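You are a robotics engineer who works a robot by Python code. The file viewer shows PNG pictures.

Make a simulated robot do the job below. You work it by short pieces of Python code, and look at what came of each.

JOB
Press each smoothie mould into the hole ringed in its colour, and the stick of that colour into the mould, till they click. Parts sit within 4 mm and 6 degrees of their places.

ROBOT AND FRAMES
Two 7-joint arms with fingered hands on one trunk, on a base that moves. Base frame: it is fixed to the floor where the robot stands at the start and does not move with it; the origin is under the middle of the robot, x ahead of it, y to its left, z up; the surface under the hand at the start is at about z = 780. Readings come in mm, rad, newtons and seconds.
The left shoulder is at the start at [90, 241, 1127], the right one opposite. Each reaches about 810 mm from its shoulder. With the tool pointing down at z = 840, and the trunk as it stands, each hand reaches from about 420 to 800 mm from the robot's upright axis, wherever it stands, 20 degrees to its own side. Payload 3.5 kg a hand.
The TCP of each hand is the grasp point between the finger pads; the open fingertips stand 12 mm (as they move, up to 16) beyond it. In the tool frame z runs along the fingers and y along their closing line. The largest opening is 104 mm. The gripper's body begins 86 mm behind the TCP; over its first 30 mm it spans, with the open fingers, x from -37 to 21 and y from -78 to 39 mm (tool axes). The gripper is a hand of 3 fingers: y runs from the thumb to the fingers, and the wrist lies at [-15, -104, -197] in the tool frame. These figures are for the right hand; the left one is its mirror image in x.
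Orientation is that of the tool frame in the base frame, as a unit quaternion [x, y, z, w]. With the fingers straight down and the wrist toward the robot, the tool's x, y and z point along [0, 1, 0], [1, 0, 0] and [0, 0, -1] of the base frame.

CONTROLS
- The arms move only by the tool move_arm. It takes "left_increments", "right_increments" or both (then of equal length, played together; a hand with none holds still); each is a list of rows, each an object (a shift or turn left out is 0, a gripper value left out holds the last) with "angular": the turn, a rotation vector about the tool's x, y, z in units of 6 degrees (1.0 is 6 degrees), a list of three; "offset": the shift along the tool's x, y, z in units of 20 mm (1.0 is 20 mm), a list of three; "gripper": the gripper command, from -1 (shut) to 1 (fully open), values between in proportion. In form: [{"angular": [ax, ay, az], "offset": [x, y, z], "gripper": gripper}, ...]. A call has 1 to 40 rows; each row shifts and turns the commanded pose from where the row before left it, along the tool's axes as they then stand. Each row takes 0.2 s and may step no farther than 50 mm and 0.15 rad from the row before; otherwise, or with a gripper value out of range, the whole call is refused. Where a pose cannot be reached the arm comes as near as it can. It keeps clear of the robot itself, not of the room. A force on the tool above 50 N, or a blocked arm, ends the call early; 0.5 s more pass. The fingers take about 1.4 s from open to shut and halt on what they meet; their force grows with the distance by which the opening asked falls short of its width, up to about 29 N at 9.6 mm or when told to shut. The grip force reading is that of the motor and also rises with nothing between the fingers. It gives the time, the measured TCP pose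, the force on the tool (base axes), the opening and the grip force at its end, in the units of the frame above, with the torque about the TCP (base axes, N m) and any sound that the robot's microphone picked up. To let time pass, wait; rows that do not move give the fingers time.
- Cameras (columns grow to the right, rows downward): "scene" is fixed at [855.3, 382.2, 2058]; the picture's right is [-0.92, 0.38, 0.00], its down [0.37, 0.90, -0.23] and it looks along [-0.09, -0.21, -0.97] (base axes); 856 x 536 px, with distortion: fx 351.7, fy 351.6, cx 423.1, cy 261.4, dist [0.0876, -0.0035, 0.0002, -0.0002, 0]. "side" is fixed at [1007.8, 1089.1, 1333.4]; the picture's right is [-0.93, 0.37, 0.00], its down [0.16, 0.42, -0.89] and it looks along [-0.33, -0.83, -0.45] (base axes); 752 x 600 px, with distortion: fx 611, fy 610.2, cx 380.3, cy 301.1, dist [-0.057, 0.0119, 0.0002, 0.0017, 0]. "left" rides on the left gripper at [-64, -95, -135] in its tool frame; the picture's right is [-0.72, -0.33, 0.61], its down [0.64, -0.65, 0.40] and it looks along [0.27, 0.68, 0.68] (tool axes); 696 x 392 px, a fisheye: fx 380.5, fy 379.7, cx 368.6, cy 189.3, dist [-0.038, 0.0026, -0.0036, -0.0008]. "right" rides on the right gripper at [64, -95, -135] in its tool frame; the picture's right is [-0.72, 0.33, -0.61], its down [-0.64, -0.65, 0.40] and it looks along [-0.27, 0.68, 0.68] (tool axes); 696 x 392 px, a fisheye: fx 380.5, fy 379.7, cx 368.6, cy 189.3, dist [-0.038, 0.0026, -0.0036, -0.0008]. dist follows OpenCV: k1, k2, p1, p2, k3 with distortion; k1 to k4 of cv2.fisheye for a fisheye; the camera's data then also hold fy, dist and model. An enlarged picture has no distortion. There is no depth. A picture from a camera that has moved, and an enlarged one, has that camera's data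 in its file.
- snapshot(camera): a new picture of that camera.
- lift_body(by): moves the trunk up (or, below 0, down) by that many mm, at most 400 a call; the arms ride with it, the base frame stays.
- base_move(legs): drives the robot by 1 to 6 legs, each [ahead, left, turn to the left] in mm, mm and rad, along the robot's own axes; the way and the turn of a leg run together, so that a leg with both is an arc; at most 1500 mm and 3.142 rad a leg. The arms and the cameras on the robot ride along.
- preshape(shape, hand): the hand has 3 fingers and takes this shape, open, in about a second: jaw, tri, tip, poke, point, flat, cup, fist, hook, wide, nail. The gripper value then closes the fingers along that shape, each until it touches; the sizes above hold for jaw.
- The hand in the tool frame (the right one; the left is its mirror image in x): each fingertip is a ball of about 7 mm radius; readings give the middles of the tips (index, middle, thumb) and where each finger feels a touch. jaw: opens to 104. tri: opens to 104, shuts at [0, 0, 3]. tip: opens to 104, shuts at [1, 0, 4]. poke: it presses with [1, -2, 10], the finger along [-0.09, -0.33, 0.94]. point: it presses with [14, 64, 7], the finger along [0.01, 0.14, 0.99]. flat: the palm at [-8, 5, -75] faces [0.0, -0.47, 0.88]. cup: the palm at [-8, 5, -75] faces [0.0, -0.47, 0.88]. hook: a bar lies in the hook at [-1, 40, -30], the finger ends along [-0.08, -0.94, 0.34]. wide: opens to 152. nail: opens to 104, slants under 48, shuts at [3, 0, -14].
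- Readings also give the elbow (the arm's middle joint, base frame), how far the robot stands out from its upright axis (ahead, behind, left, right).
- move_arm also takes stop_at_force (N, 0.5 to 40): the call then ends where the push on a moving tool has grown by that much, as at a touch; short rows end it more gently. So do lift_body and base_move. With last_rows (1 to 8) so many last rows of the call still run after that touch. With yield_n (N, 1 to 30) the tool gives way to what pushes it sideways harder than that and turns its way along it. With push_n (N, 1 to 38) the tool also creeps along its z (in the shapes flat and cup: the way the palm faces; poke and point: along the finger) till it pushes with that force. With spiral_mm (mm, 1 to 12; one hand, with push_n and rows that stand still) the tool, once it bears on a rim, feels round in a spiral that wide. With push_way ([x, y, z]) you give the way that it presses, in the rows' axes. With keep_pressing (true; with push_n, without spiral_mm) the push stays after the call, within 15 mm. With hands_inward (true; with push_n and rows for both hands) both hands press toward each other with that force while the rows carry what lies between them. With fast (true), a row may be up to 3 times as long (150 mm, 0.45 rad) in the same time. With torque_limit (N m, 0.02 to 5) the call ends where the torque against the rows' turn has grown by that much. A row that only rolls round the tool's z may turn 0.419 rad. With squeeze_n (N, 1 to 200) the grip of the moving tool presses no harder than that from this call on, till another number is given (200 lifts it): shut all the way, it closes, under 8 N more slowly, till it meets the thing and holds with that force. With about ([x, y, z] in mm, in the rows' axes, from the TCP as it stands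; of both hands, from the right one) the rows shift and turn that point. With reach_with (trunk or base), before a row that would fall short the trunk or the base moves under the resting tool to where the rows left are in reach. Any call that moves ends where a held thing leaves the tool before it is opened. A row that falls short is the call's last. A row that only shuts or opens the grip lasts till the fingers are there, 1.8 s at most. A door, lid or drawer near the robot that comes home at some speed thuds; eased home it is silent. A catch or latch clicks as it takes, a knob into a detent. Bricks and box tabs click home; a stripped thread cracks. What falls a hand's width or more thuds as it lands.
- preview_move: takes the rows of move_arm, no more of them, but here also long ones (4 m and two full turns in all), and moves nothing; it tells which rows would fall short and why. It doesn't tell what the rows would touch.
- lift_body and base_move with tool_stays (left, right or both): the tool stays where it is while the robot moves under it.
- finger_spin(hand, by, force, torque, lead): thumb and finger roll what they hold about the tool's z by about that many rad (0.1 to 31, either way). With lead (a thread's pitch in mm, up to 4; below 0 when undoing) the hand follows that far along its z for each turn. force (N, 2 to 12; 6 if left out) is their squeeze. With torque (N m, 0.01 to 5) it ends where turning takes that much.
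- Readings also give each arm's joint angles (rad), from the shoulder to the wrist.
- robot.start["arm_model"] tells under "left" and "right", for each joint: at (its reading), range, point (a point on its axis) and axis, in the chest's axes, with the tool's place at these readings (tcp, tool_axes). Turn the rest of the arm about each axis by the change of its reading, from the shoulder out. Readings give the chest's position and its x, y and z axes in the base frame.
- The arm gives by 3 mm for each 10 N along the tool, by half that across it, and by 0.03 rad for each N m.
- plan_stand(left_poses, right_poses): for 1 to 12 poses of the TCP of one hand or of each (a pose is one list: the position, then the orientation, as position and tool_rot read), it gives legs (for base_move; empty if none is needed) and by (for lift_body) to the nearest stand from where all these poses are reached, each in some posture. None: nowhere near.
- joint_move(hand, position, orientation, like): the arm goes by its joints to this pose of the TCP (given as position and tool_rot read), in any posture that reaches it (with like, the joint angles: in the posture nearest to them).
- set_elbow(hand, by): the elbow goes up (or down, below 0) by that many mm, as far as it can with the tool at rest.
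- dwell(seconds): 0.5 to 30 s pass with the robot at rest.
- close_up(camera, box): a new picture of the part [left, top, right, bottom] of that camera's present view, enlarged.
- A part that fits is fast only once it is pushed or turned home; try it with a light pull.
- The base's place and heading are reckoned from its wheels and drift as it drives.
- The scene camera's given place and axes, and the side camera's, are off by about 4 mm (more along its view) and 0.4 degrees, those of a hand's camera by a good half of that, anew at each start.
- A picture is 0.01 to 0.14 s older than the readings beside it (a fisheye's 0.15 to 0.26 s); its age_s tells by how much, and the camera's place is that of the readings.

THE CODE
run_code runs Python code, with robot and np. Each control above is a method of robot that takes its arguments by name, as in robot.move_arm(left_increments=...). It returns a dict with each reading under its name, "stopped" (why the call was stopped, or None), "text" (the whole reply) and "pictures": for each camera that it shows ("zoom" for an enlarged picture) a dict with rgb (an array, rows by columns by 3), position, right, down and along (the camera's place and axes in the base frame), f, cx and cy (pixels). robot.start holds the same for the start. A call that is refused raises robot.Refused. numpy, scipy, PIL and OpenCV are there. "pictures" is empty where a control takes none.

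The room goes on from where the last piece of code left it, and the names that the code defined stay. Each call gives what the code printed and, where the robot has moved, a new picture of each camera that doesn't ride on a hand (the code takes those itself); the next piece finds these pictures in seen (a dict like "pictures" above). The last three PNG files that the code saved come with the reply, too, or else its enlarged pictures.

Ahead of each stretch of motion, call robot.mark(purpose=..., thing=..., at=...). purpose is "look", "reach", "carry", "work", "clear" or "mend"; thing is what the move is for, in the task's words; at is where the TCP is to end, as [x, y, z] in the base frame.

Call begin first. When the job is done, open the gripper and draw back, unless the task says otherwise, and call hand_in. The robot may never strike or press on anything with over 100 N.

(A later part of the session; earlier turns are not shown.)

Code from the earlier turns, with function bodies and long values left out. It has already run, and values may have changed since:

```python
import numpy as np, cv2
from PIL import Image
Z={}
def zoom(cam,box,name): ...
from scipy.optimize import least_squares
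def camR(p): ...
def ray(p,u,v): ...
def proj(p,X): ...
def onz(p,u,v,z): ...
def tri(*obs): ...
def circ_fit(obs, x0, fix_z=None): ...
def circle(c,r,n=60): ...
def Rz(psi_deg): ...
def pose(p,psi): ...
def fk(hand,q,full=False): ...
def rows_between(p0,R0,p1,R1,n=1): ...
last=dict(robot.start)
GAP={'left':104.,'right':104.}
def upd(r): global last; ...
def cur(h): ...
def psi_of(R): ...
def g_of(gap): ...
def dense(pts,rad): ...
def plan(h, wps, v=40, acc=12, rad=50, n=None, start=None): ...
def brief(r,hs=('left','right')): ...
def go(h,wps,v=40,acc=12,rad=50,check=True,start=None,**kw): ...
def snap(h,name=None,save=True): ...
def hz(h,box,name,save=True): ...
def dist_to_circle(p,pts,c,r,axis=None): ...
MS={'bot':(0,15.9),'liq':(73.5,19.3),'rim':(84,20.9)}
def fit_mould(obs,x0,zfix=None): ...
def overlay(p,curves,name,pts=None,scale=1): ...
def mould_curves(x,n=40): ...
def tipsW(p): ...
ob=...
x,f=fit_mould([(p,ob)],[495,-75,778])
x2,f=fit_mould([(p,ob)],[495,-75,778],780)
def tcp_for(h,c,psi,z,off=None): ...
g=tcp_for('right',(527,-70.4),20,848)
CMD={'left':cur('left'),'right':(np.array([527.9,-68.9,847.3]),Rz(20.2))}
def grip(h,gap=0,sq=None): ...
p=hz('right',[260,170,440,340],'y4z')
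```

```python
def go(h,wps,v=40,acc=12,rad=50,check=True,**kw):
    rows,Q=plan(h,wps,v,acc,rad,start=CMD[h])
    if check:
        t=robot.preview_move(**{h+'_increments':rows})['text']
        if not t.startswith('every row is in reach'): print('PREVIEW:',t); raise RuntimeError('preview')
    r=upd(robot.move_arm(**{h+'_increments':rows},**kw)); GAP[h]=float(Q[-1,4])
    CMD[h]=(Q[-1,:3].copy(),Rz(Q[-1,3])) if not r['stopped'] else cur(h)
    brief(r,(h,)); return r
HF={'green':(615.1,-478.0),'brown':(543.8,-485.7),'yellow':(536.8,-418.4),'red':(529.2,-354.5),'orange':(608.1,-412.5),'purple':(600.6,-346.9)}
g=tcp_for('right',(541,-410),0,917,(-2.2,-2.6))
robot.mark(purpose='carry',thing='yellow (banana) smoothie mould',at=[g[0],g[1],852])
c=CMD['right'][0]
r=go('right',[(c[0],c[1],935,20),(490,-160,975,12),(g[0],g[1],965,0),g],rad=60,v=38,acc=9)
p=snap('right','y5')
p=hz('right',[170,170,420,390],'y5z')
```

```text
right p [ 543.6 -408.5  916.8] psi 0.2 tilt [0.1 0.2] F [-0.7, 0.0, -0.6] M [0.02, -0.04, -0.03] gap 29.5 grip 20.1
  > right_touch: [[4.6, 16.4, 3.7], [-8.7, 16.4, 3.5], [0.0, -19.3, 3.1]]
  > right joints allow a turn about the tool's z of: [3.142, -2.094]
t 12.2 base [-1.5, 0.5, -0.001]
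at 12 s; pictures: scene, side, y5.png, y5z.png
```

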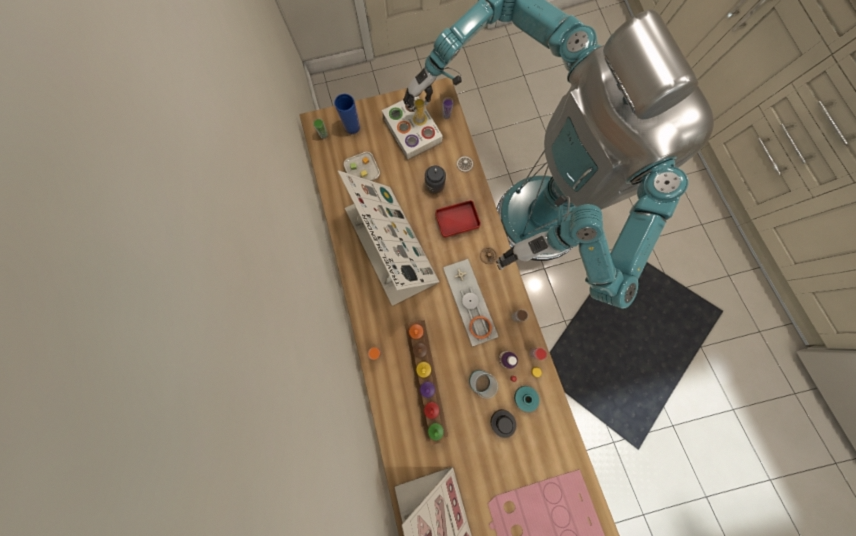

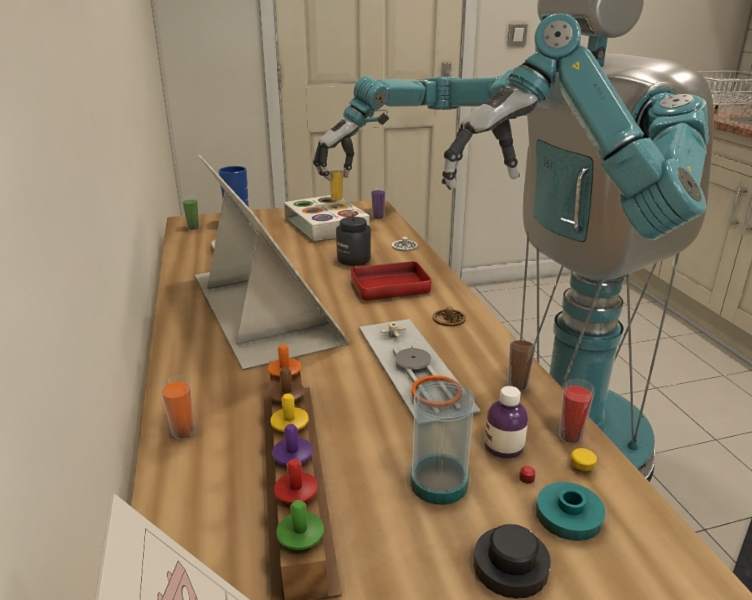

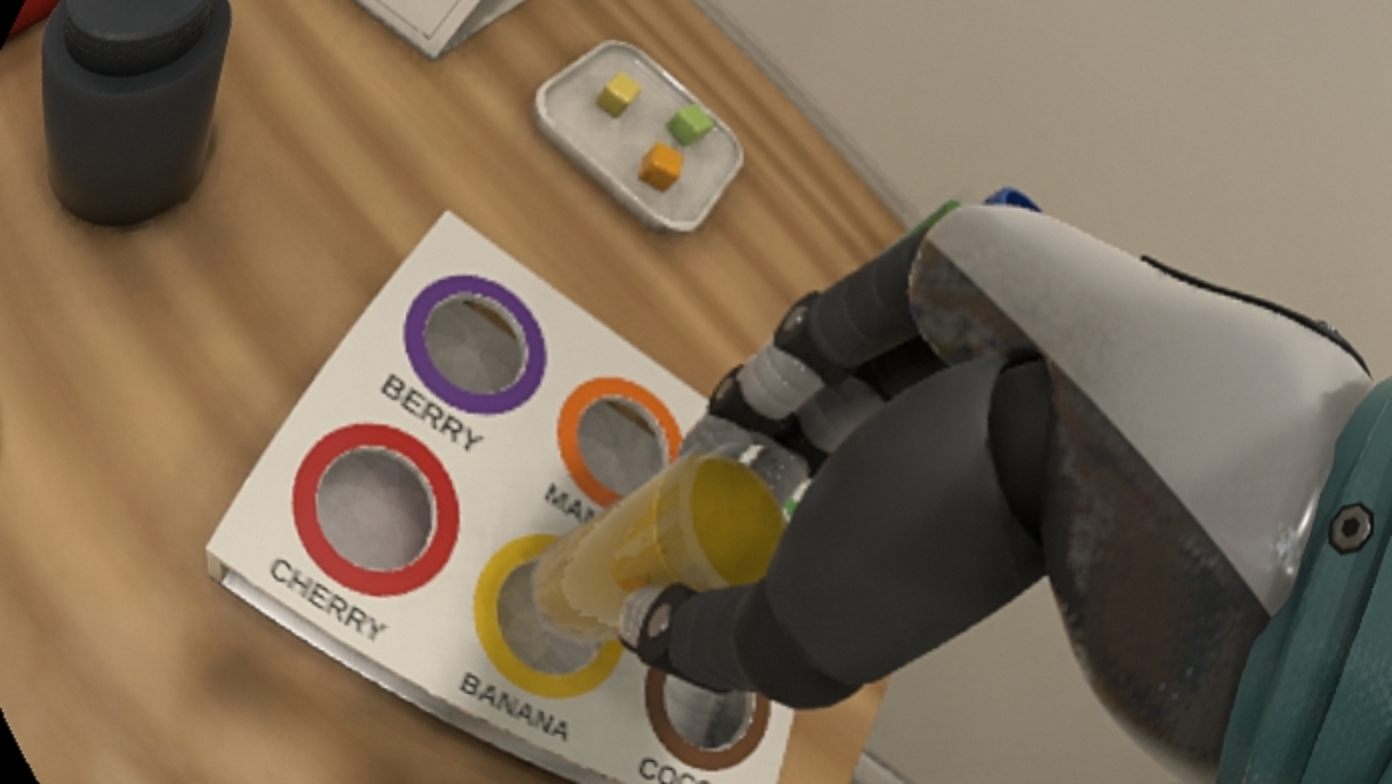

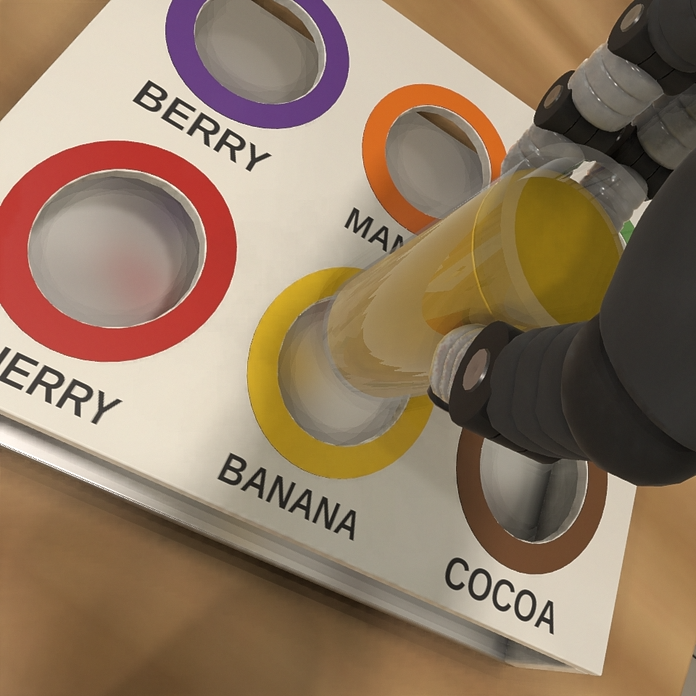

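```python
from scipy.ndimage import map_coordinates, gaussian_filter
def lab(p):
    if 'lab' not in p:
        L=cv2.cvtColor(p['rgb'].astype(np.float32)/255,cv2.COLOR_RGB2Lab); p['lab']=gaussian_filter(L,(0.7,0.7,0))
    return p['lab']
HUE={'red':32,'orange':56,'yellow':88,'green':130,'purple':315,'brown':55}
def ring_edges(p,c,r,col,search=12,n=72,outer_white=True,minjump=12):
    L=lab(p); H,W=L.shape[:2]; C=circle(c,r,n+1)[:-1]; uv=proj(p,C); uo=proj(p,circle(c,r+0.5,n+1)[:-1]); out=[]
    for i in range(n):
        t=uv[(i+1)%n]-uv[i-1]; nn=np.array([t[1],-t[0]]); nn/=np.linalg.norm(nn)
        if nn@(uo[i]-uv[i])<0: nn=-nn
        s=np.arange(-search-4,search+4.01,0.5); P=uv[i]+s[:,None]*nn
        if P.min()<1 or P[:,0].max()>W-2 or P[:,1].max()>H-2: continue
        v=np.array([map_coordinates(L[:,:,k],[P[:,1],P[:,0]],order=1) for k in range(3)]).T
        g=np.linalg.norm(v[4:]-v[:-4],axis=1); best=None
        for j in range(6,len(g)-6):
            if g[j]>=g[j-1] and g[j]>g[j+1] and g[j]>minjump*0.5:
                a=v[j+2-6]; b=v[j+2+6]
                ch=np.hypot(a[1],a[2]); hu=np.degrees(np.arctan2(a[2],a[1]))%360
                if ch<14 or abs((hu-HUE[col]+180)%360-180)>22: continue
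                if outer_white and (np.hypot(b[1],b[2])>19 or b[0]<45 or b[0]<a[0]-3): continue
                if np.linalg.norm(a-b)<minjump: continue
                if best is None or g[j]>g[best]: best=j
        if best is not None:
            j=best; d=0.5*(g[j-1]-g[j+1])/(g[j-1]-2*g[j]+g[j+1]-1e-9)
            out.append(uv[i]+(s[j+2]+0.5*d)*nn)
    return np.array(out)
def onz_many(p,pts,zc): return np.array([onz(p,u,v,zc) for u,v in pts])
def rays_many(p,pts): return np.array([ray(p,u,v)[1] for u,v in pts])
def circ_res(o,D,c,r):
    P=o+D*((c[2]-o[2])/D[:,2])[:,None]; return np.hypot(P[:,0]-c[0],P[:,1]-c[1])-r
p=Z['y5z']; p0=Z['h0right']; p1=Z['y5']
E={}
for col,c in HF.items():
    c=np.array([c[0]+4,c[1]+8,827.])
    for nm,pp,se in [('z',p,22),('s',p1,7),('0',p0,4)]:
        e=ring_edges(pp,c,27.7,col,se)
        if len(e)>=15:
            D=rays_many(pp,e); o=np.array(pp['position'])
            s=least_squares(lambda x:circ_res(o,D,(x[0],x[1],827),x[2]),[c[0],c[1],27.7],loss='soft_l1',f_scale=.3)
            print(col,nm,len(e),s.x.round(2),np.median(np.abs(s.fun)).round(2)); E[col,nm]=(o,D)
```

```text
brown z 39 [ 546.7 -478.2   27.9] 0.03
brown s 28 [ 546.8 -477.5   27.8] 0.07
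brown 0 30 [ 548.3 -477.6   27.5] 0.12
yellow z 57 [ 539.2 -411.9   27.8] 0.03
yellow s 54 [ 539.4 -411.3   27.7] 0.06
red z 58 [ 531.9 -345.7   27.7] 0.03
red s 72 [ 531.9 -345.1   27.6] 0.06
red 0 37 [ 533.4 -345.7   27.6] 0.08
orange z 50 [ 611.5 -403.9   27.8] 0.06
orange s 47 [ 611.6 -403.2   27.6] 0.09
orange 0 24 [ 612.4 -404.5   28.5] 0.12
purple z 45 [ 604.1 -337.6   27.8] 0.04
purple s 72 [ 604.3 -337.    27.6] 0.09
purple 0 72 [ 605.5 -337.    27.3] 0.13
at 12 s; pictures: none, as the robot has not moved
```

```python
pz=hz('right',[260,170,440,340],'y6z',save=False)
tcp,R=cur('right')
xm=tcp+R@np.array([-2.0,-1.2,0]); xm[2]=tcp[2]-(847.3-777.5); print(xm)
MS={'bot':(0,16.6),'liq':(73.5,19.5),'rim':(84,21.1)}
overlay(pz,mould_curves(xm)+[circle((539.2,-411.9,827),27.8),circle((539.2,-411.9,827),20)],'o1')
zoom('side',[300,150,380,225],'y_side3')
```

```text
[ 542.4 -410.5  847. ]
at 12 s; pictures: o1.png, y_side3.png
```

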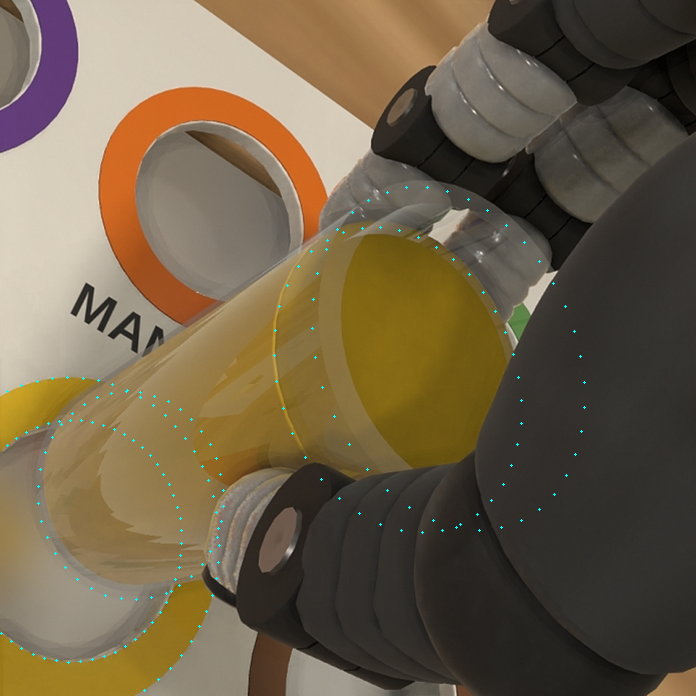

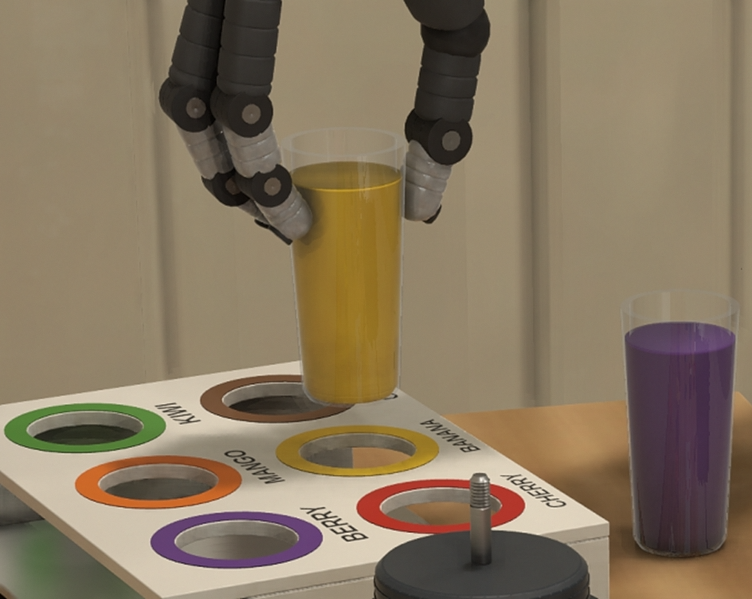

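```python
c=CMD['right'][0].copy(); c[:2]+=(-3.0,-1.7)
robot.mark(purpose='work',thing='yellow (banana) mould into the banana hole',at=[c[0],c[1],851])
r=go('right',[(c[0],c[1],905,0),(c[0],c[1],846,0)],rad=6,v=5,acc=5,stop_at_force=10)
print(r['text'])
zoom('side',[300,165,380,240],'y_side4')
p=hz('right',[230,150,450,360],'y7z')
```

```text
STOPPED: stopped in row 16 (right hand): the force on the tool changed by as much as was asked; the commanded pose now lies on the row's line, as far along as the tool got
right p [ 541.9 -410.4  853.1] psi 0.1 tilt [0.1 0.2] F [-0.2, -1.5, 1.4] M [-0.03, 0.0, -0.03] gap 30.4 grip 19.7
  > right_touch: [[3.9, 16.1, 4.0], [-9.3, 16.3, 3.7], [0.8, -20.3, 2.1]]
  > right joints allow a turn about the tool's z of: [3.142, -2.094]
  > heard: snap
  > stopped in row 16 (right hand): the force on the tool changed by as much as was asked; the commanded pose now lies on the row's line, as far along as the tool got
t 16.1 base [-1.5, 0.5, -0.001]
time_s: 16.1
left_position: [508.7, 262.3, 1075.5]
left_tool_rot: [0.707, 0.708, 0.0, 0.001]
left_wrist_force: [-0.4, 0.3, -0.2]
left_moment: [-0.01, 0.01, -0.01]
left_finger_gap: 103.5
left_finger_force: 0.1
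left_shape: jaw
left_fingertips: [[-5.2, 58.0, 2.4], [11.6, 59.3, 3.4], [0.0, -59.0, 2.2]]
left_joint angles: [1.401, 0.777, -0.52, 2.058, 1.038, -2.014, 0.789]
left_elbow: [309.8, 442.2, 1069.7]
right_position: [541.9, -410.4, 853.1]
right_tool_rot: [0.707, 0.708, 0.002, -0.001]
right_wrist_force: [-0.2, -1.5, 1.4]
right_moment: [-0.03, 0.0, -0.03]
right_finger_gap: 30.4
right_finger_force: 19.7
right_shape: jaw
right_fingertips: [[6.0, 20.2, 4.0], [-11.4, 21.0, 3.4], [1.4, -24.9, 1.8]]
right_touch: [[3.9, 16.1, 4.0], [-9.3, 16.3, 3.7], [0.8, -20.3, 2.1]]
right_joint angles: [1.058, 1.311, -0.984, 1.822, 1.042, -0.944, 0.586]
right_elbow: [175.0, -524.3, 1072.7]
right joints allow a turn about the tool's z of: [3.142, -2.094]
trunk travel left (down, up): [-224.0, 530.0]
robot x, y, heading: [-1.5, 0.5, -0.001]
stands out: [601.0, 240.0, 519.0, 593.0]
chest position: [70.7, 0.0, 1130.2]
chest axes: [[0.9805, 0.0, -0.1963], [0.0, 1.0, 0.0], [0.1963, 0.0, 0.9805]]
heard: snap
stopped in row 16 (right hand): the force on the tool changed by as much as was asked; the commanded pose now lies on the row's line, as far along as the tool got
at 16 s; pictures: scene, side, y_side4.png, y7z.png
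```

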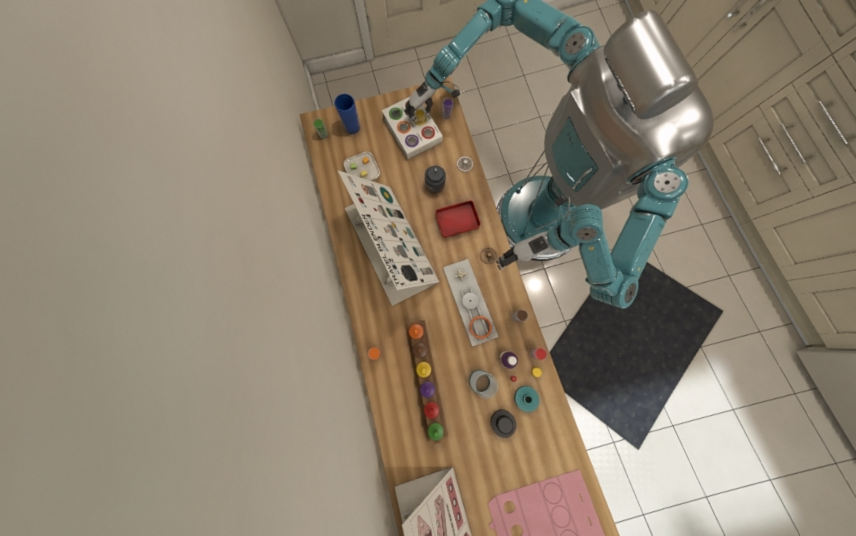

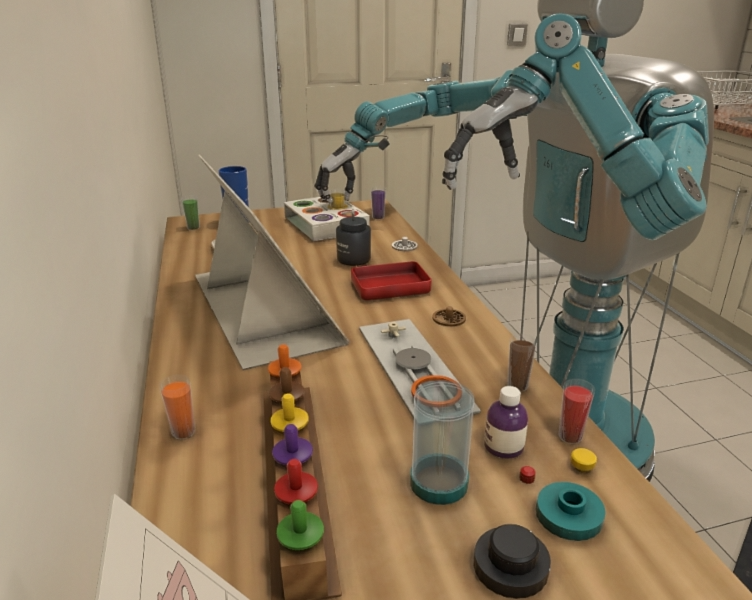

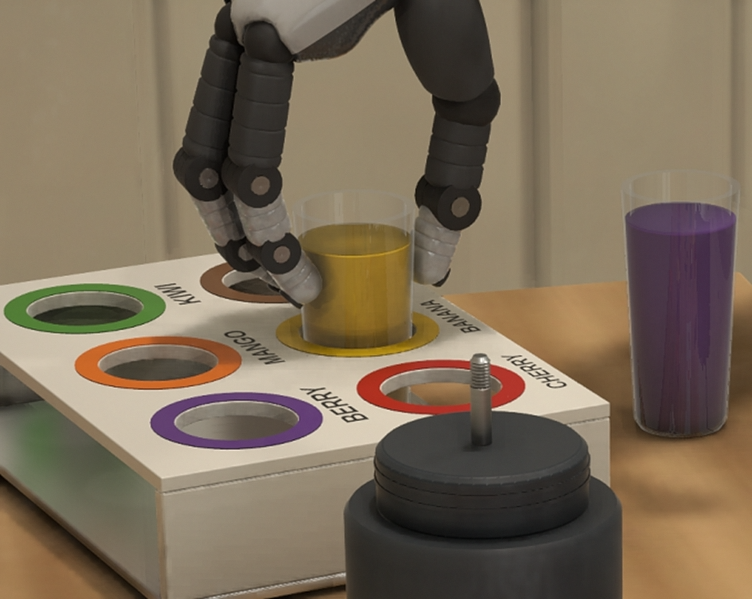

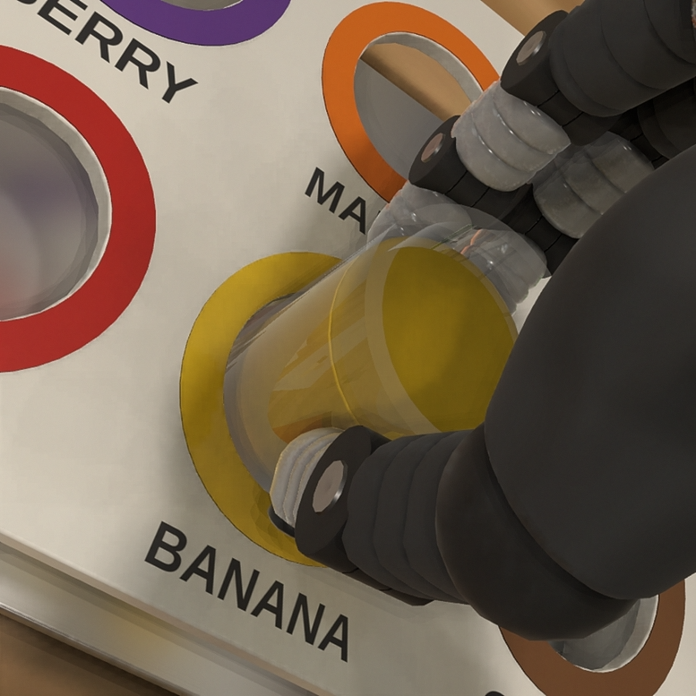

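```python
def tug(h,d=2.5):
    z0=cur(h)[0][2]
    rows=[{'offset':[0,0,-d/2/20]}]*2+[{}]*3
    rows=[{'offset':r.get('offset',[0,0,0])} for r in rows]
    r=upd(robot.move_arm(**{h+'_increments':rows})); CMD[h]=(CMD[h][0]+[0,0,d],CMD[h][1]); brief(r,(h,)); print('rose',round(cur(h)[0][2]-z0,1)); return r
CMD['right']=(np.array([c[0],c[1],853.0]),Rz(0))
r=tug('right',2.5)
```

```text
right p [ 541.5 -410.3  853.4] psi 0.1 tilt [0.1 0.2] F [2.7, -1.7, -1.5] M [-0.02, -0.06, -0.07] gap 30.2 grip 20.3
  > left_mean force: [0.1, 0.21, 0.01]
  > right_mean force: [1.95, -1.63, -1.2]
  > right_touch: [[4.8, 15.6, 2.9], [-9.7, 17.0, 4.7], [-0.4, -20.2, 1.3]]
  > right joints allow a turn about the tool's z of: [3.142, -2.094]
t 17.1 base [-1.5, 0.5, -0.001]
rose 0.3
at 17 s; pictures: scene, side
```

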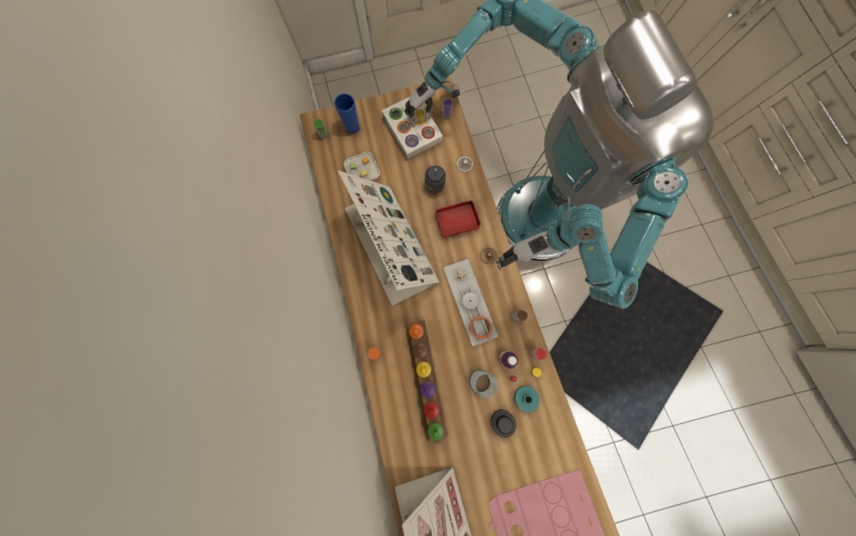

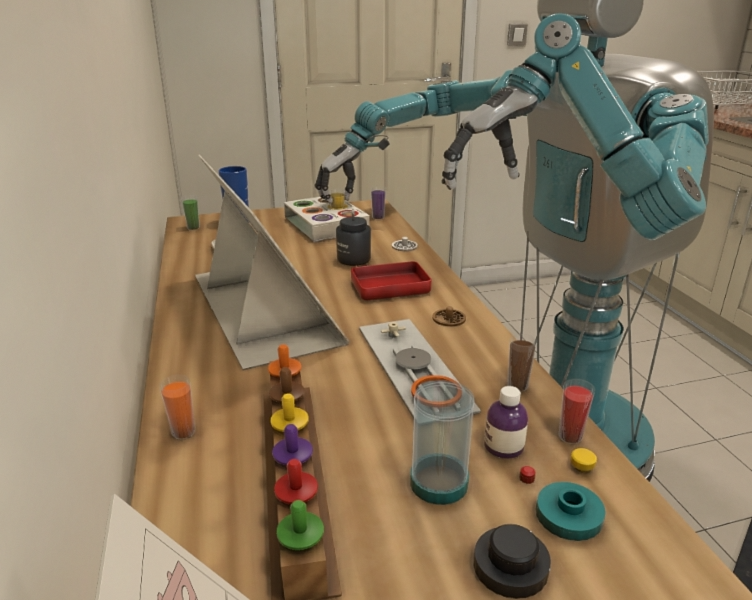

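```python
r=tug('right',2.0)
```

```text
right p [ 542.2 -410.5  853.9] psi 0.1 tilt [0.1 0.2] F [3.6, -2.4, -5.6] M [-0.03, -0.03, -0.05] gap 30.2 grip 19.9
  > left_mean force: [-0.09, -0.02, -0.05]
  > right_mean force: [3.22, -2.32, -4.75]
  > right_touch: [[4.3, 15.8, 2.5], [-10.3, 16.4, 3.7], [0.5, -19.7, 1.4]]
  > right joints allow a turn about the tool's z of: [3.142, -2.094]
t 18.2 base [-1.5, 0.5, -0.001]
rose 0.5
at 18 s; pictures: scene, side
```

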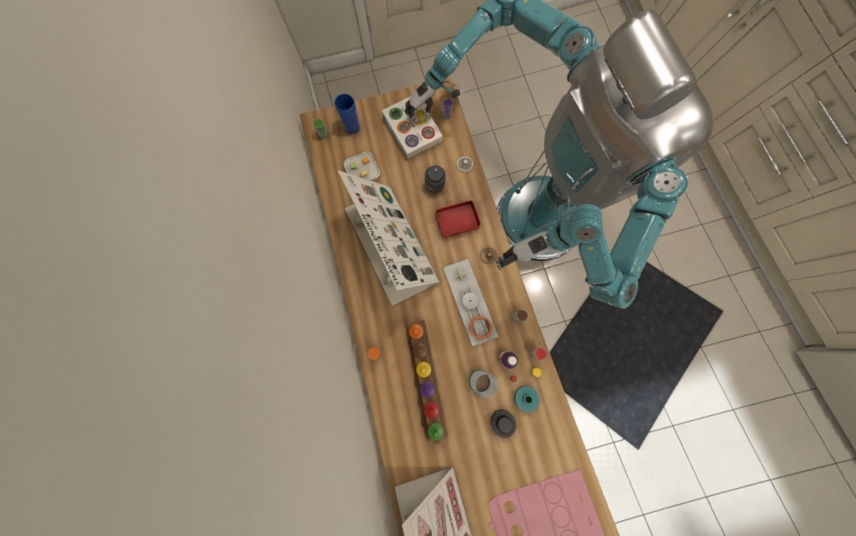

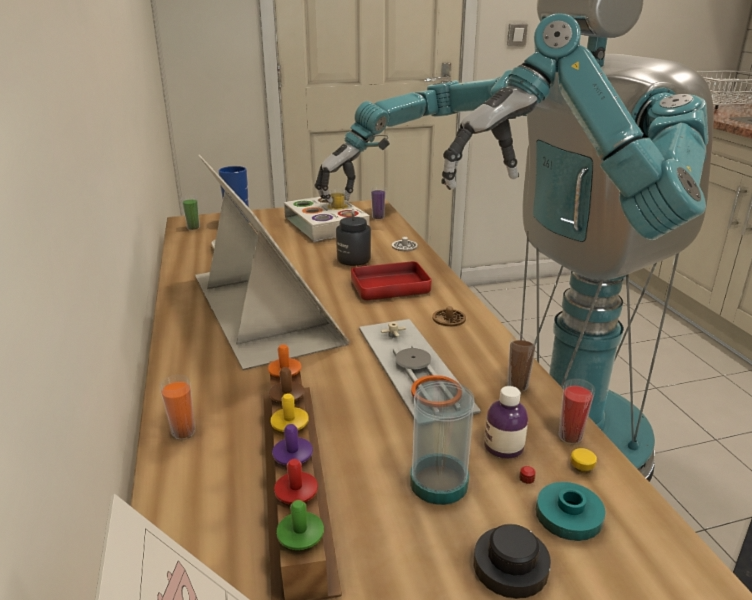

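```python
def release_go(h,gap,wps,v=40,acc=12,rad=50,**kw):
    rows0=[{'gripper':g_of(gap)}]; old=GAP[h]; GAP[h]=gap
    rows,Q=plan(h,wps,v,acc,rad,start=CMD[h]); GAP[h]=old
    t=robot.preview_move(**{h+'_increments':rows})['text']
    if not t.startswith('every row is in reach'): print('PREVIEW:',t); raise RuntimeError('preview')
    r=upd(robot.move_arm(**{h+'_increments':rows0+rows},**kw)); GAP[h]=float(Q[-1,4])
    CMD[h]=(Q[-1,:3].copy(),Rz(Q[-1,3])) if not r['stopped'] else cur(h)
    brief(r,(h,)); return r
CMD['right']=(np.array([c[0],c[1],855.5]),Rz(0))
g=tcp_for('right',(419,-420),0,905,(-2,-1.2))
rows,Q=plan('right',[(c[0],c[1],925,0),(g[0],g[1],925,0),g,(g[0],g[1],848,0)],start=CMD['right'])
print(robot.preview_move(right_increments=rows)['text'])
robot.mark(purpose='clear',thing='yellow (banana) mould',at=[c[0],c[1],900])
r=release_go('right',68,[(c[0],c[1],925,0),(g[0],g[1],925,0),g],rad=30,v=30,acc=10)
robot.mark(purpose='reach',thing='purple (berry) smoothie mould',at=[g[0],g[1],848])
p=hz('right',[220,200,380,360],'p1z')
overlay(p,mould_curves((419,-420,777.5)),'o1',tipsW(p))
```

```text
every row is in reach
right fingertips at the last pose, as now bent (base frame): [[440.0, -412.0, 845.0], [441.0, -429.0, 845.0], [395.0, -418.0, 847.0]]
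right p [ 419.5 -418.9  907.2] psi 0.3 tilt [0.1 0.2] F [-0.4, -0.1, -0.8] M [0.02, 0.01, -0.03] gap 66.0 grip 0.1
  > right joints allow a turn about the tool's z of: [2.269, -3.491]
t 22.2 base [-1.5, 0.5, -0.001]
at 22 s; pictures: scene, side, p1z.png, o1.png
```

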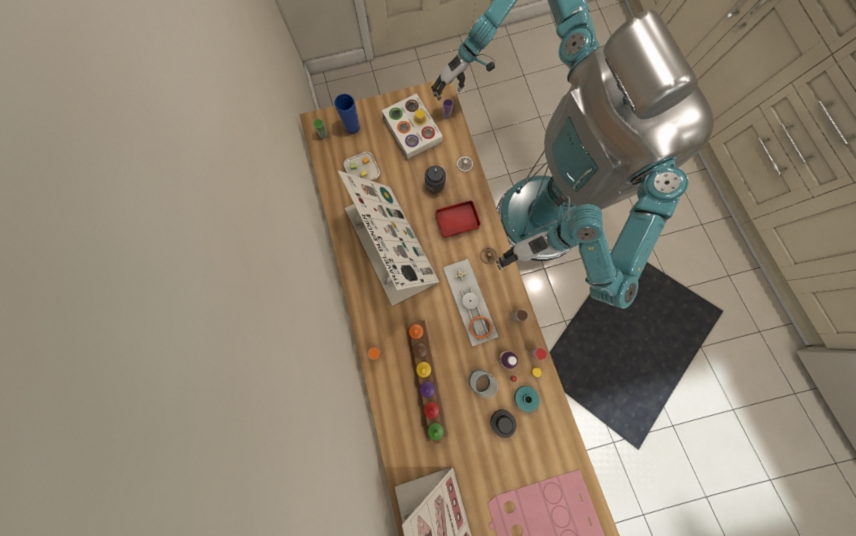

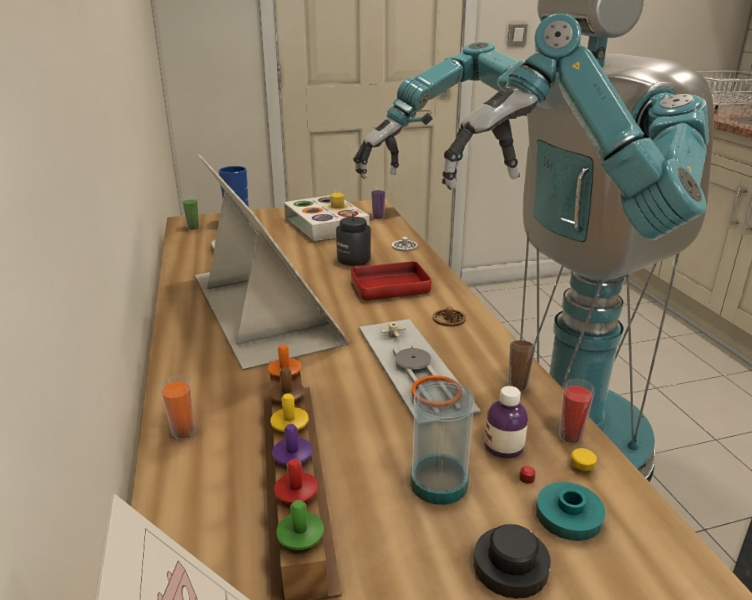

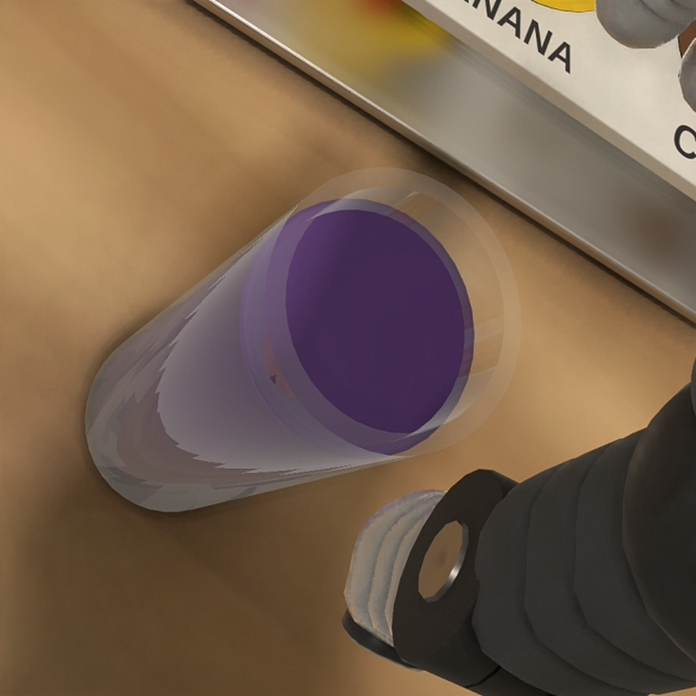

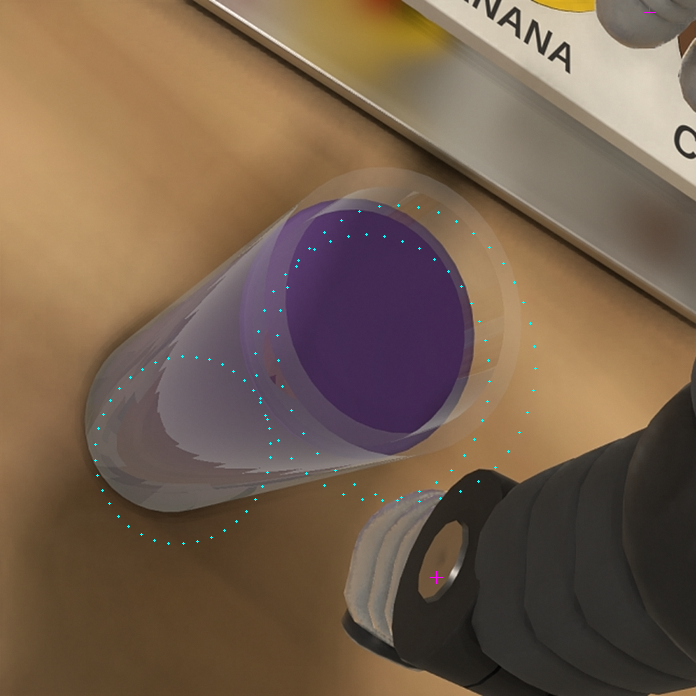

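```python
print(p['age_s'],p['position'])
p=hz('right',[220,200,380,360],'p2z',save=False); print(p['age_s'],p['position'])
print(np.abs(p['rgb'].astype(int)-Z['p1z']['rgb']).mean())
ob={'liq':[(300,207),(340,199),(420,226),(462,278),(474,330),(460,395),(430,437),(385,454),(241,310),(260,380)],'bot':[(85,420),(95,465),(125,497),(170,512),(95,378)],'rim':[(385,167),(450,188),(500,240),(521,310),(500,400),(330,181)]}
x,f=fit_mould([(Z['p1z'],ob)],[419,-420,778]); print(x,f)
overlay(p,mould_curves(x),'o1',tipsW(p))
```

```text
0.173 [ 325.9 -354.  1043.6]
0.173 [ 325.9 -354.  1043.6]
8.021241384815255
[ 422.9 -415.2  777.3] [ 3.4 -1.1 -3.4 -1.1 -1.  -1.9  1.1 -2.1  1.  -4.7  0.1  1.1  0.6  2.5 -0.2 -0.1  0.6  2.2  1.4 -0.1 -1.8]
at 22 s; pictures: o1.png
```

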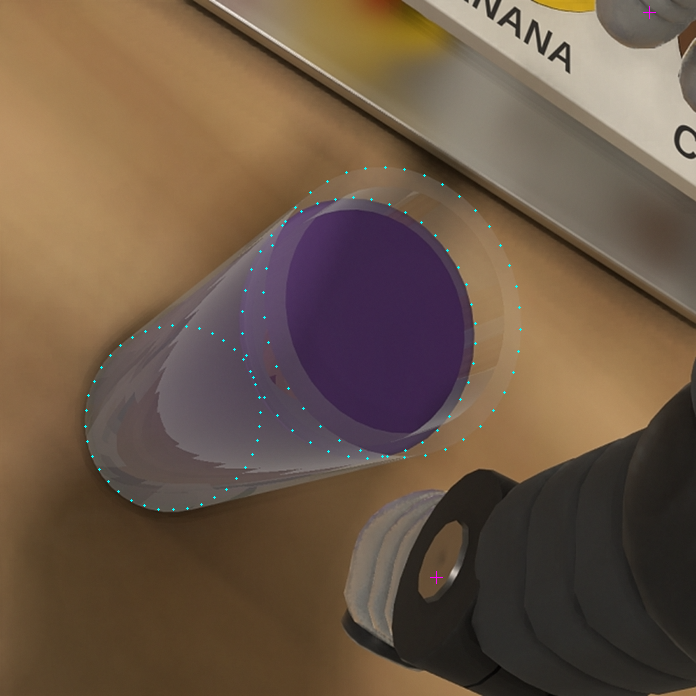

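```python
def resync(h):
    p,R=cur(h); CMD[h]=(p,CMD[h][1])
def pick(h,c,zt,psi=None,sq=20,off=None,via=12):
    resync(h); p0,R0=CMD[h]; psi=psi_of(R0) if psi is None else psi
    if off is None: off=(-2.0,-1.2) if h=='right' else (2.0,-1.2)
    g=tcp_for(h,c,psi,zt,off)
    rows,Q=plan(h,[(g[0],g[1],p0[2]-via,psi),g],v=22,acc=8,rad=10,start=CMD[h])
    t=robot.preview_move(**{h+'_increments':rows})['text']
    if not t.startswith('every row is in reach'): print('PREVIEW:',t); raise RuntimeError('preview')
    r=upd(robot.move_arm(**{h+'_increments':rows})); CMD[h]=(Q[-1,:3].copy(),Rz(psi)); brief(r,(h,))
    if r['stopped'] or np.linalg.norm(last[h+'_wrist_force'])>3.5: print('NOT CLOSING'); return r
    return grip(h,0,sq)
robot.mark(purpose='reach',thing='purple (berry) smoothie mould',at=[424,-413,848])
r=pick('right',(422.9,-415.2),848)
p=hz('right',[260,170,440,340],'p3z',save=False)
overlay(p,mould_curves(x),'o1',tipsW(p))
```

```text
right p [ 424.7 -412.8  847.3] psi 0.3 tilt [0.1 0.2] F [0.1, 0.7, -0.8] M [0.0, -0.02, -0.04] gap 66.0 grip 0.0
  > right joints allow a turn about the tool's z of: [2.269, -0.175]
t 23.9 base [-1.5, 0.5, -0.001]
right p [ 424.6 -412.9  847.3] psi 0.2 tilt [0.1 0.2] F [-0.2, -0.2, 1.2] M [0.03, 0.02, -0.01] gap 29.0 grip 17.1
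  > left_mean force: [-0.21, 0.19, 0.1]
  > right_mean force: [0.05, 0.08, -0.05]
  > right_touch: [[3.6, 13.8, 3.3], [-10.8, 15.3, 3.9], [-0.1, -21.2, 3.7]]
  > right joints allow a turn about the tool's z of: [2.269, -0.175]
t 25.9 base [-1.5, 0.5, -0.001]
[[6.2, 18.9, 4.1], [-10.4, 20.2, 4.3], [1.0, -27.1, 2.8]]
at 26 s; pictures: scene, side, o1.png
```

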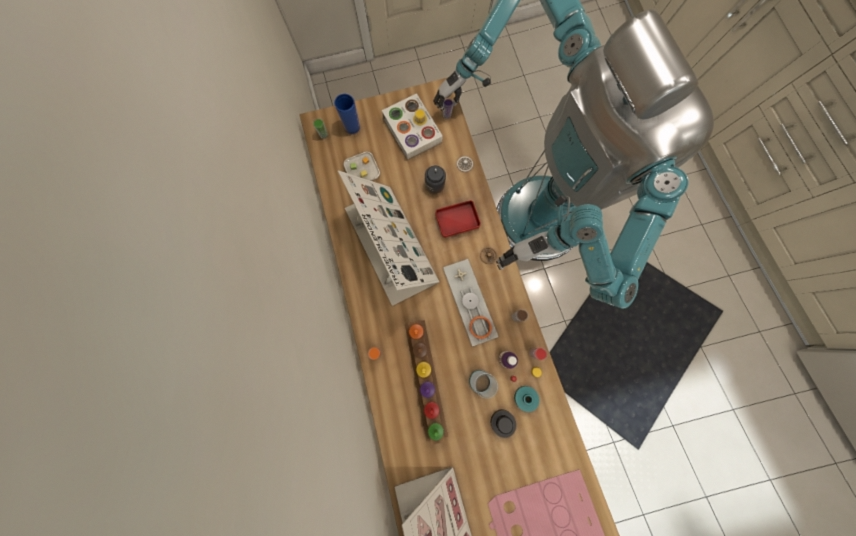

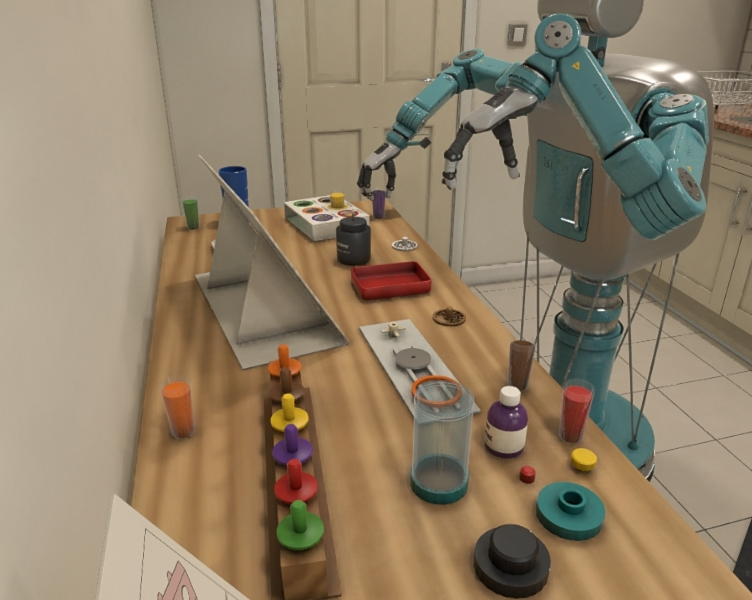

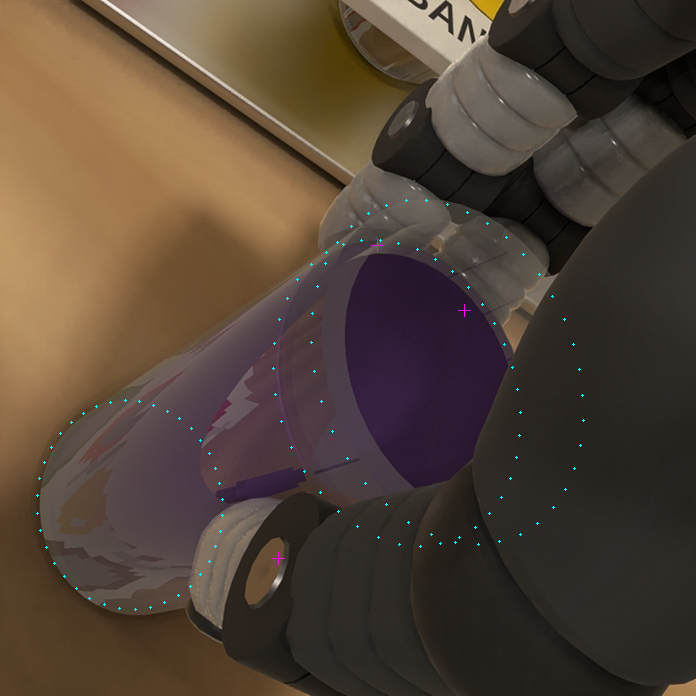

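```python
H0={'brown':(546.7,-478.2),'yellow':(539.2,-411.9),'red':(531.9,-345.7),'orange':(611.5,-403.9),'purple':(604.1,-337.6),'green':(618.9,-470.1)}
ZS=827.0
def fit_stand(pics,guess,cols=None,search=20,verbose=True,zc=None):
    # guess: (dx,dy,dtheta) of the stand about its middle; returns the fit and hole places
    cen=np.mean(list(H0.values()),0)
    def holes(x):
        c,s=np.cos(x[2]),np.sin(x[2]); A=np.array([[c,-s],[s,c]])
        return {k:cen+A@(np.array(v)-cen)+x[:2] for k,v in H0.items()}
    x=np.array([*guess,ZS],float)
    for se in (search,max(4,search//3)):
        Hh=holes(x); obs=[]
        for p in pics:
            for col in (cols or H0):
                e=ring_edges(p,(*Hh[col],x[3]),27.8,col,se)
                if len(e)>=6: obs.append((col,np.array(p['position']),rays_many(p,e)))
        def res(x):
            Hh=holes(x); return np.concatenate([circ_res(o,D,(*Hh[col],x[3]),27.8) for col,o,D in obs]+[[(x[3]-ZS)*(0.3 if zc is None else zc)]])
        s=least_squares(res,x,loss='cauchy',f_scale=1.5 if se==search else .3); x=s.x
    if verbose: print('stand fit',x.round(3).tolist(),{col:len(D) for col,o,D in obs},'med res',np.median(np.abs(s.fun)).round(2))
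    return x,holes(x)
def held(h,zgrasp,off,ztab=777.4):
    tcp,R=cur(h); xm=tcp+R@np.array([off[0],off[1],0]); xm[2]=tcp[2]-(zgrasp-ztab); return xm
g=tcp_for('right',H0['purple'],0,912,(-2.2,-2.4))
robot.mark(purpose='carry',thing='purple (berry) smoothie mould',at=[g[0],g[1],853])
resync('right'); c=CMD['right'][0]
r=go('right',[(c[0],c[1],955,0),(g[0],g[1],955,0),g],rad=45,v=34,acc=9)
p=hz('right',[200,150,440,380],'p4z',save=False)
xs,Hh=fit_stand([p],(0,0,0)); xm=held('right',847.3,(-2.2,-2.4)); print(Hh['purple'],xm)
p=hz('right',[250,170,440,350],'p5z',save=False)
overlay(p,mould_curves(xm)+[circle((*Hh['purple'],xs[3]),27.8)],'o1')
zoom('side',[285,160,365,235],'side1')
```

```text
right p [ 606.5 -334.7  912. ] psi 0.3 tilt [0.1 0.2] F [0.6, -0.2, -1.0] M [0.01, 0.01, 0.0] gap 27.1 grip 19.9
  > right_touch: [[4.9, 14.5, 3.2], [-10.4, 15.9, 3.8], [-0.5, -21.1, 3.7]]
  > right joints allow a turn about the tool's z of: [2.269, -1.571]
t 29.2 base [-1.5, 0.5, -0.001]
stand fit [-0.231, 0.917, 0.002, 827.763] {'red': 26, 'orange': 37, 'purple': 51, 'green': 20} med res 0.05
[ 603.7 -336.6] [ 604.1 -336.9  842.1]
at 29 s; pictures: scene, side, o1.png, side1.png
```

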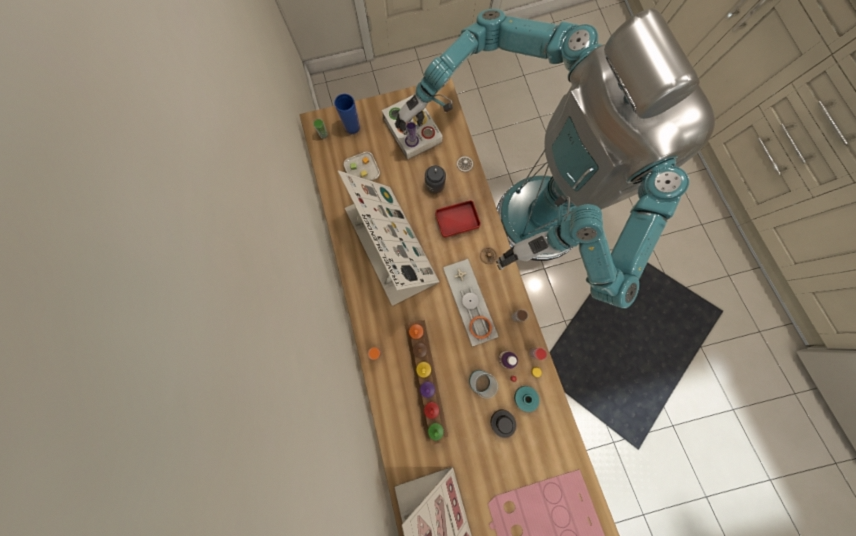

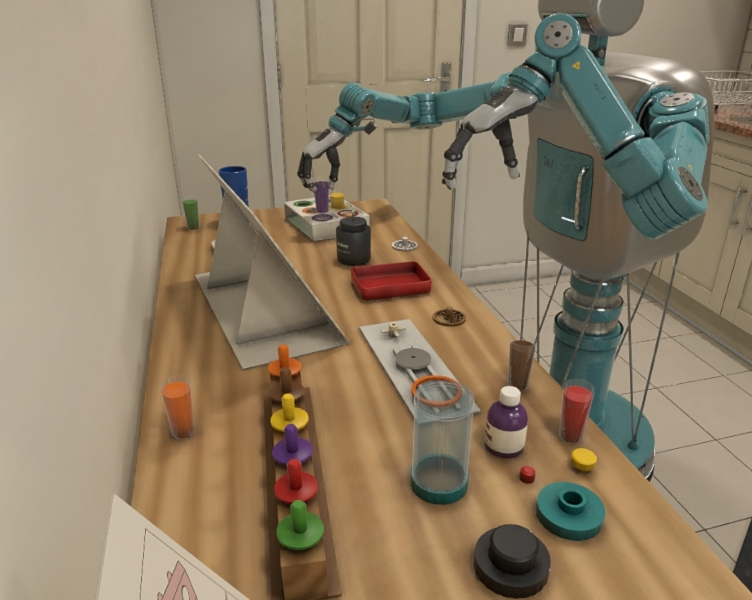

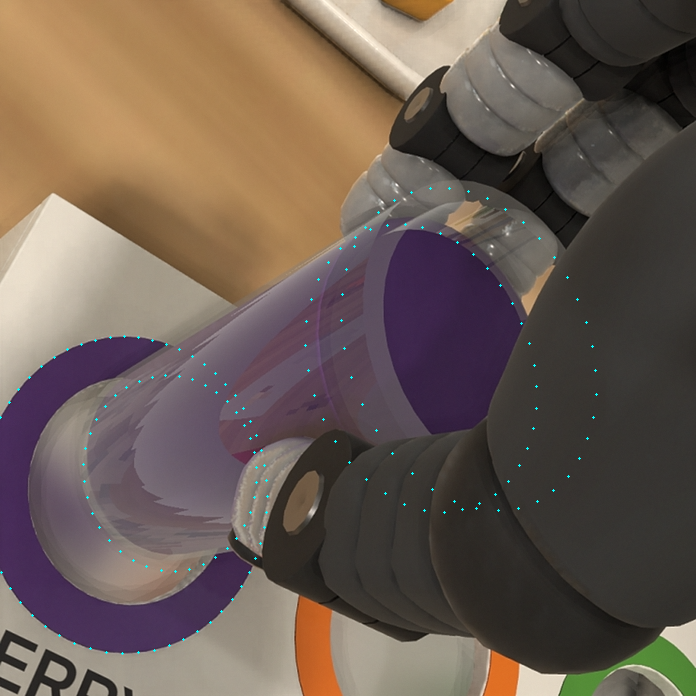

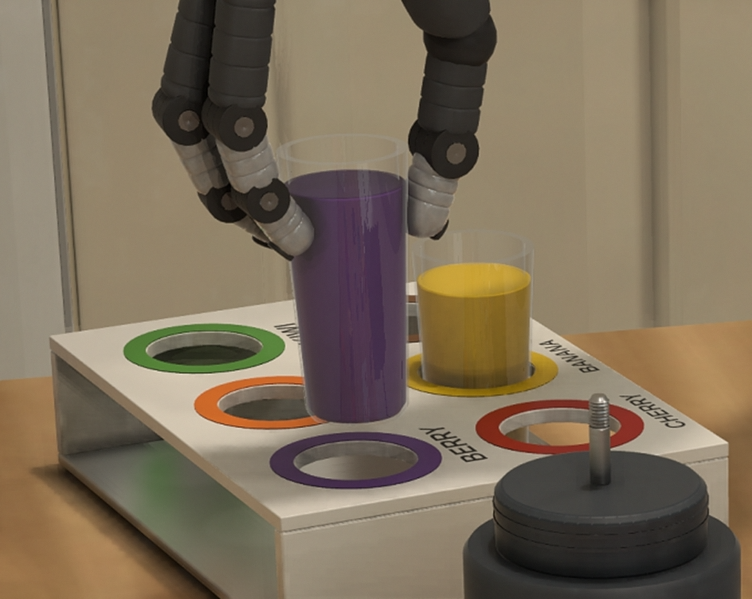

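```python
def press(h,dxy,zend,F=10,zfree=None):
    resync(h); c=CMD[h][0].copy(); psi=psi_of(CMD[h][1]); z0=c[2]; c[:2]+=dxy
    r=go(h,[(c[0],c[1],z0-6,psi),(c[0],c[1],zend,psi)],rad=4,v=5,acc=5,stop_at_force=F)
    if r['stopped']: CMD[h]=(np.array([c[0],c[1],cur(h)[0][2]]),Rz(psi))
    return r
def heard(r): return [l for l in r['text'].split('\n') if l.startswith('heard')]
robot.mark(purpose='work',thing='purple (berry) mould into the berry hole',at=[605,-336.5,853])
r=press('right',(-1.2,-1.8),846)
if heard(r): r=tug('right',4.0)
zoom('side',[285,170,365,245],'side1')
```

```text
STOPPED: stopped in row 15 (right hand): the force on the tool changed by as much as was asked; the commanded pose now lies on the row's line, as far along as the tool got
right p [ 607.4 -335.9  852.1] psi 0.3 tilt [0.1 0.2] F [0.7, 0.8, 1.8] M [-0.06, 0.02, 0.02] gap 27.3 grip 19.9
  > right_touch: [[5.4, 14.4, 3.5], [-11.0, 15.6, 3.9], [-0.6, -21.3, 2.2]]
  > right joints allow a turn about the tool's z of: [2.269, -1.571]
  > heard: snap
  > stopped in row 15 (right hand): the force on the tool changed by as much as was asked; the commanded pose now lies on the row's line, as far along as the tool got
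t 33.1 base [-1.5, 0.5, -0.001]
right p [ 606.5 -335.7  851.7] psi 0.3 tilt [0.1 0.4] F [2.6, 1.9, -3.7] M [0.07, -0.06, 0.07] gap 26.4 grip 20.0
  > left_mean force: [-0.29, 0.19, -0.04]
  > right_mean force: [3.07, 2.04, -4.14]
  > right_touch: [[3.4, 14.8, 3.8], [-10.9, 16.3, 4.1], [0.3, -21.3, 3.0]]
  > right joints allow a turn about the tool's z of: [2.269, -1.571]
t 34.2 base [-1.5, 0.5, -0.001]
rose -0.4
at 34 s; pictures: scene, side, side1.png
```

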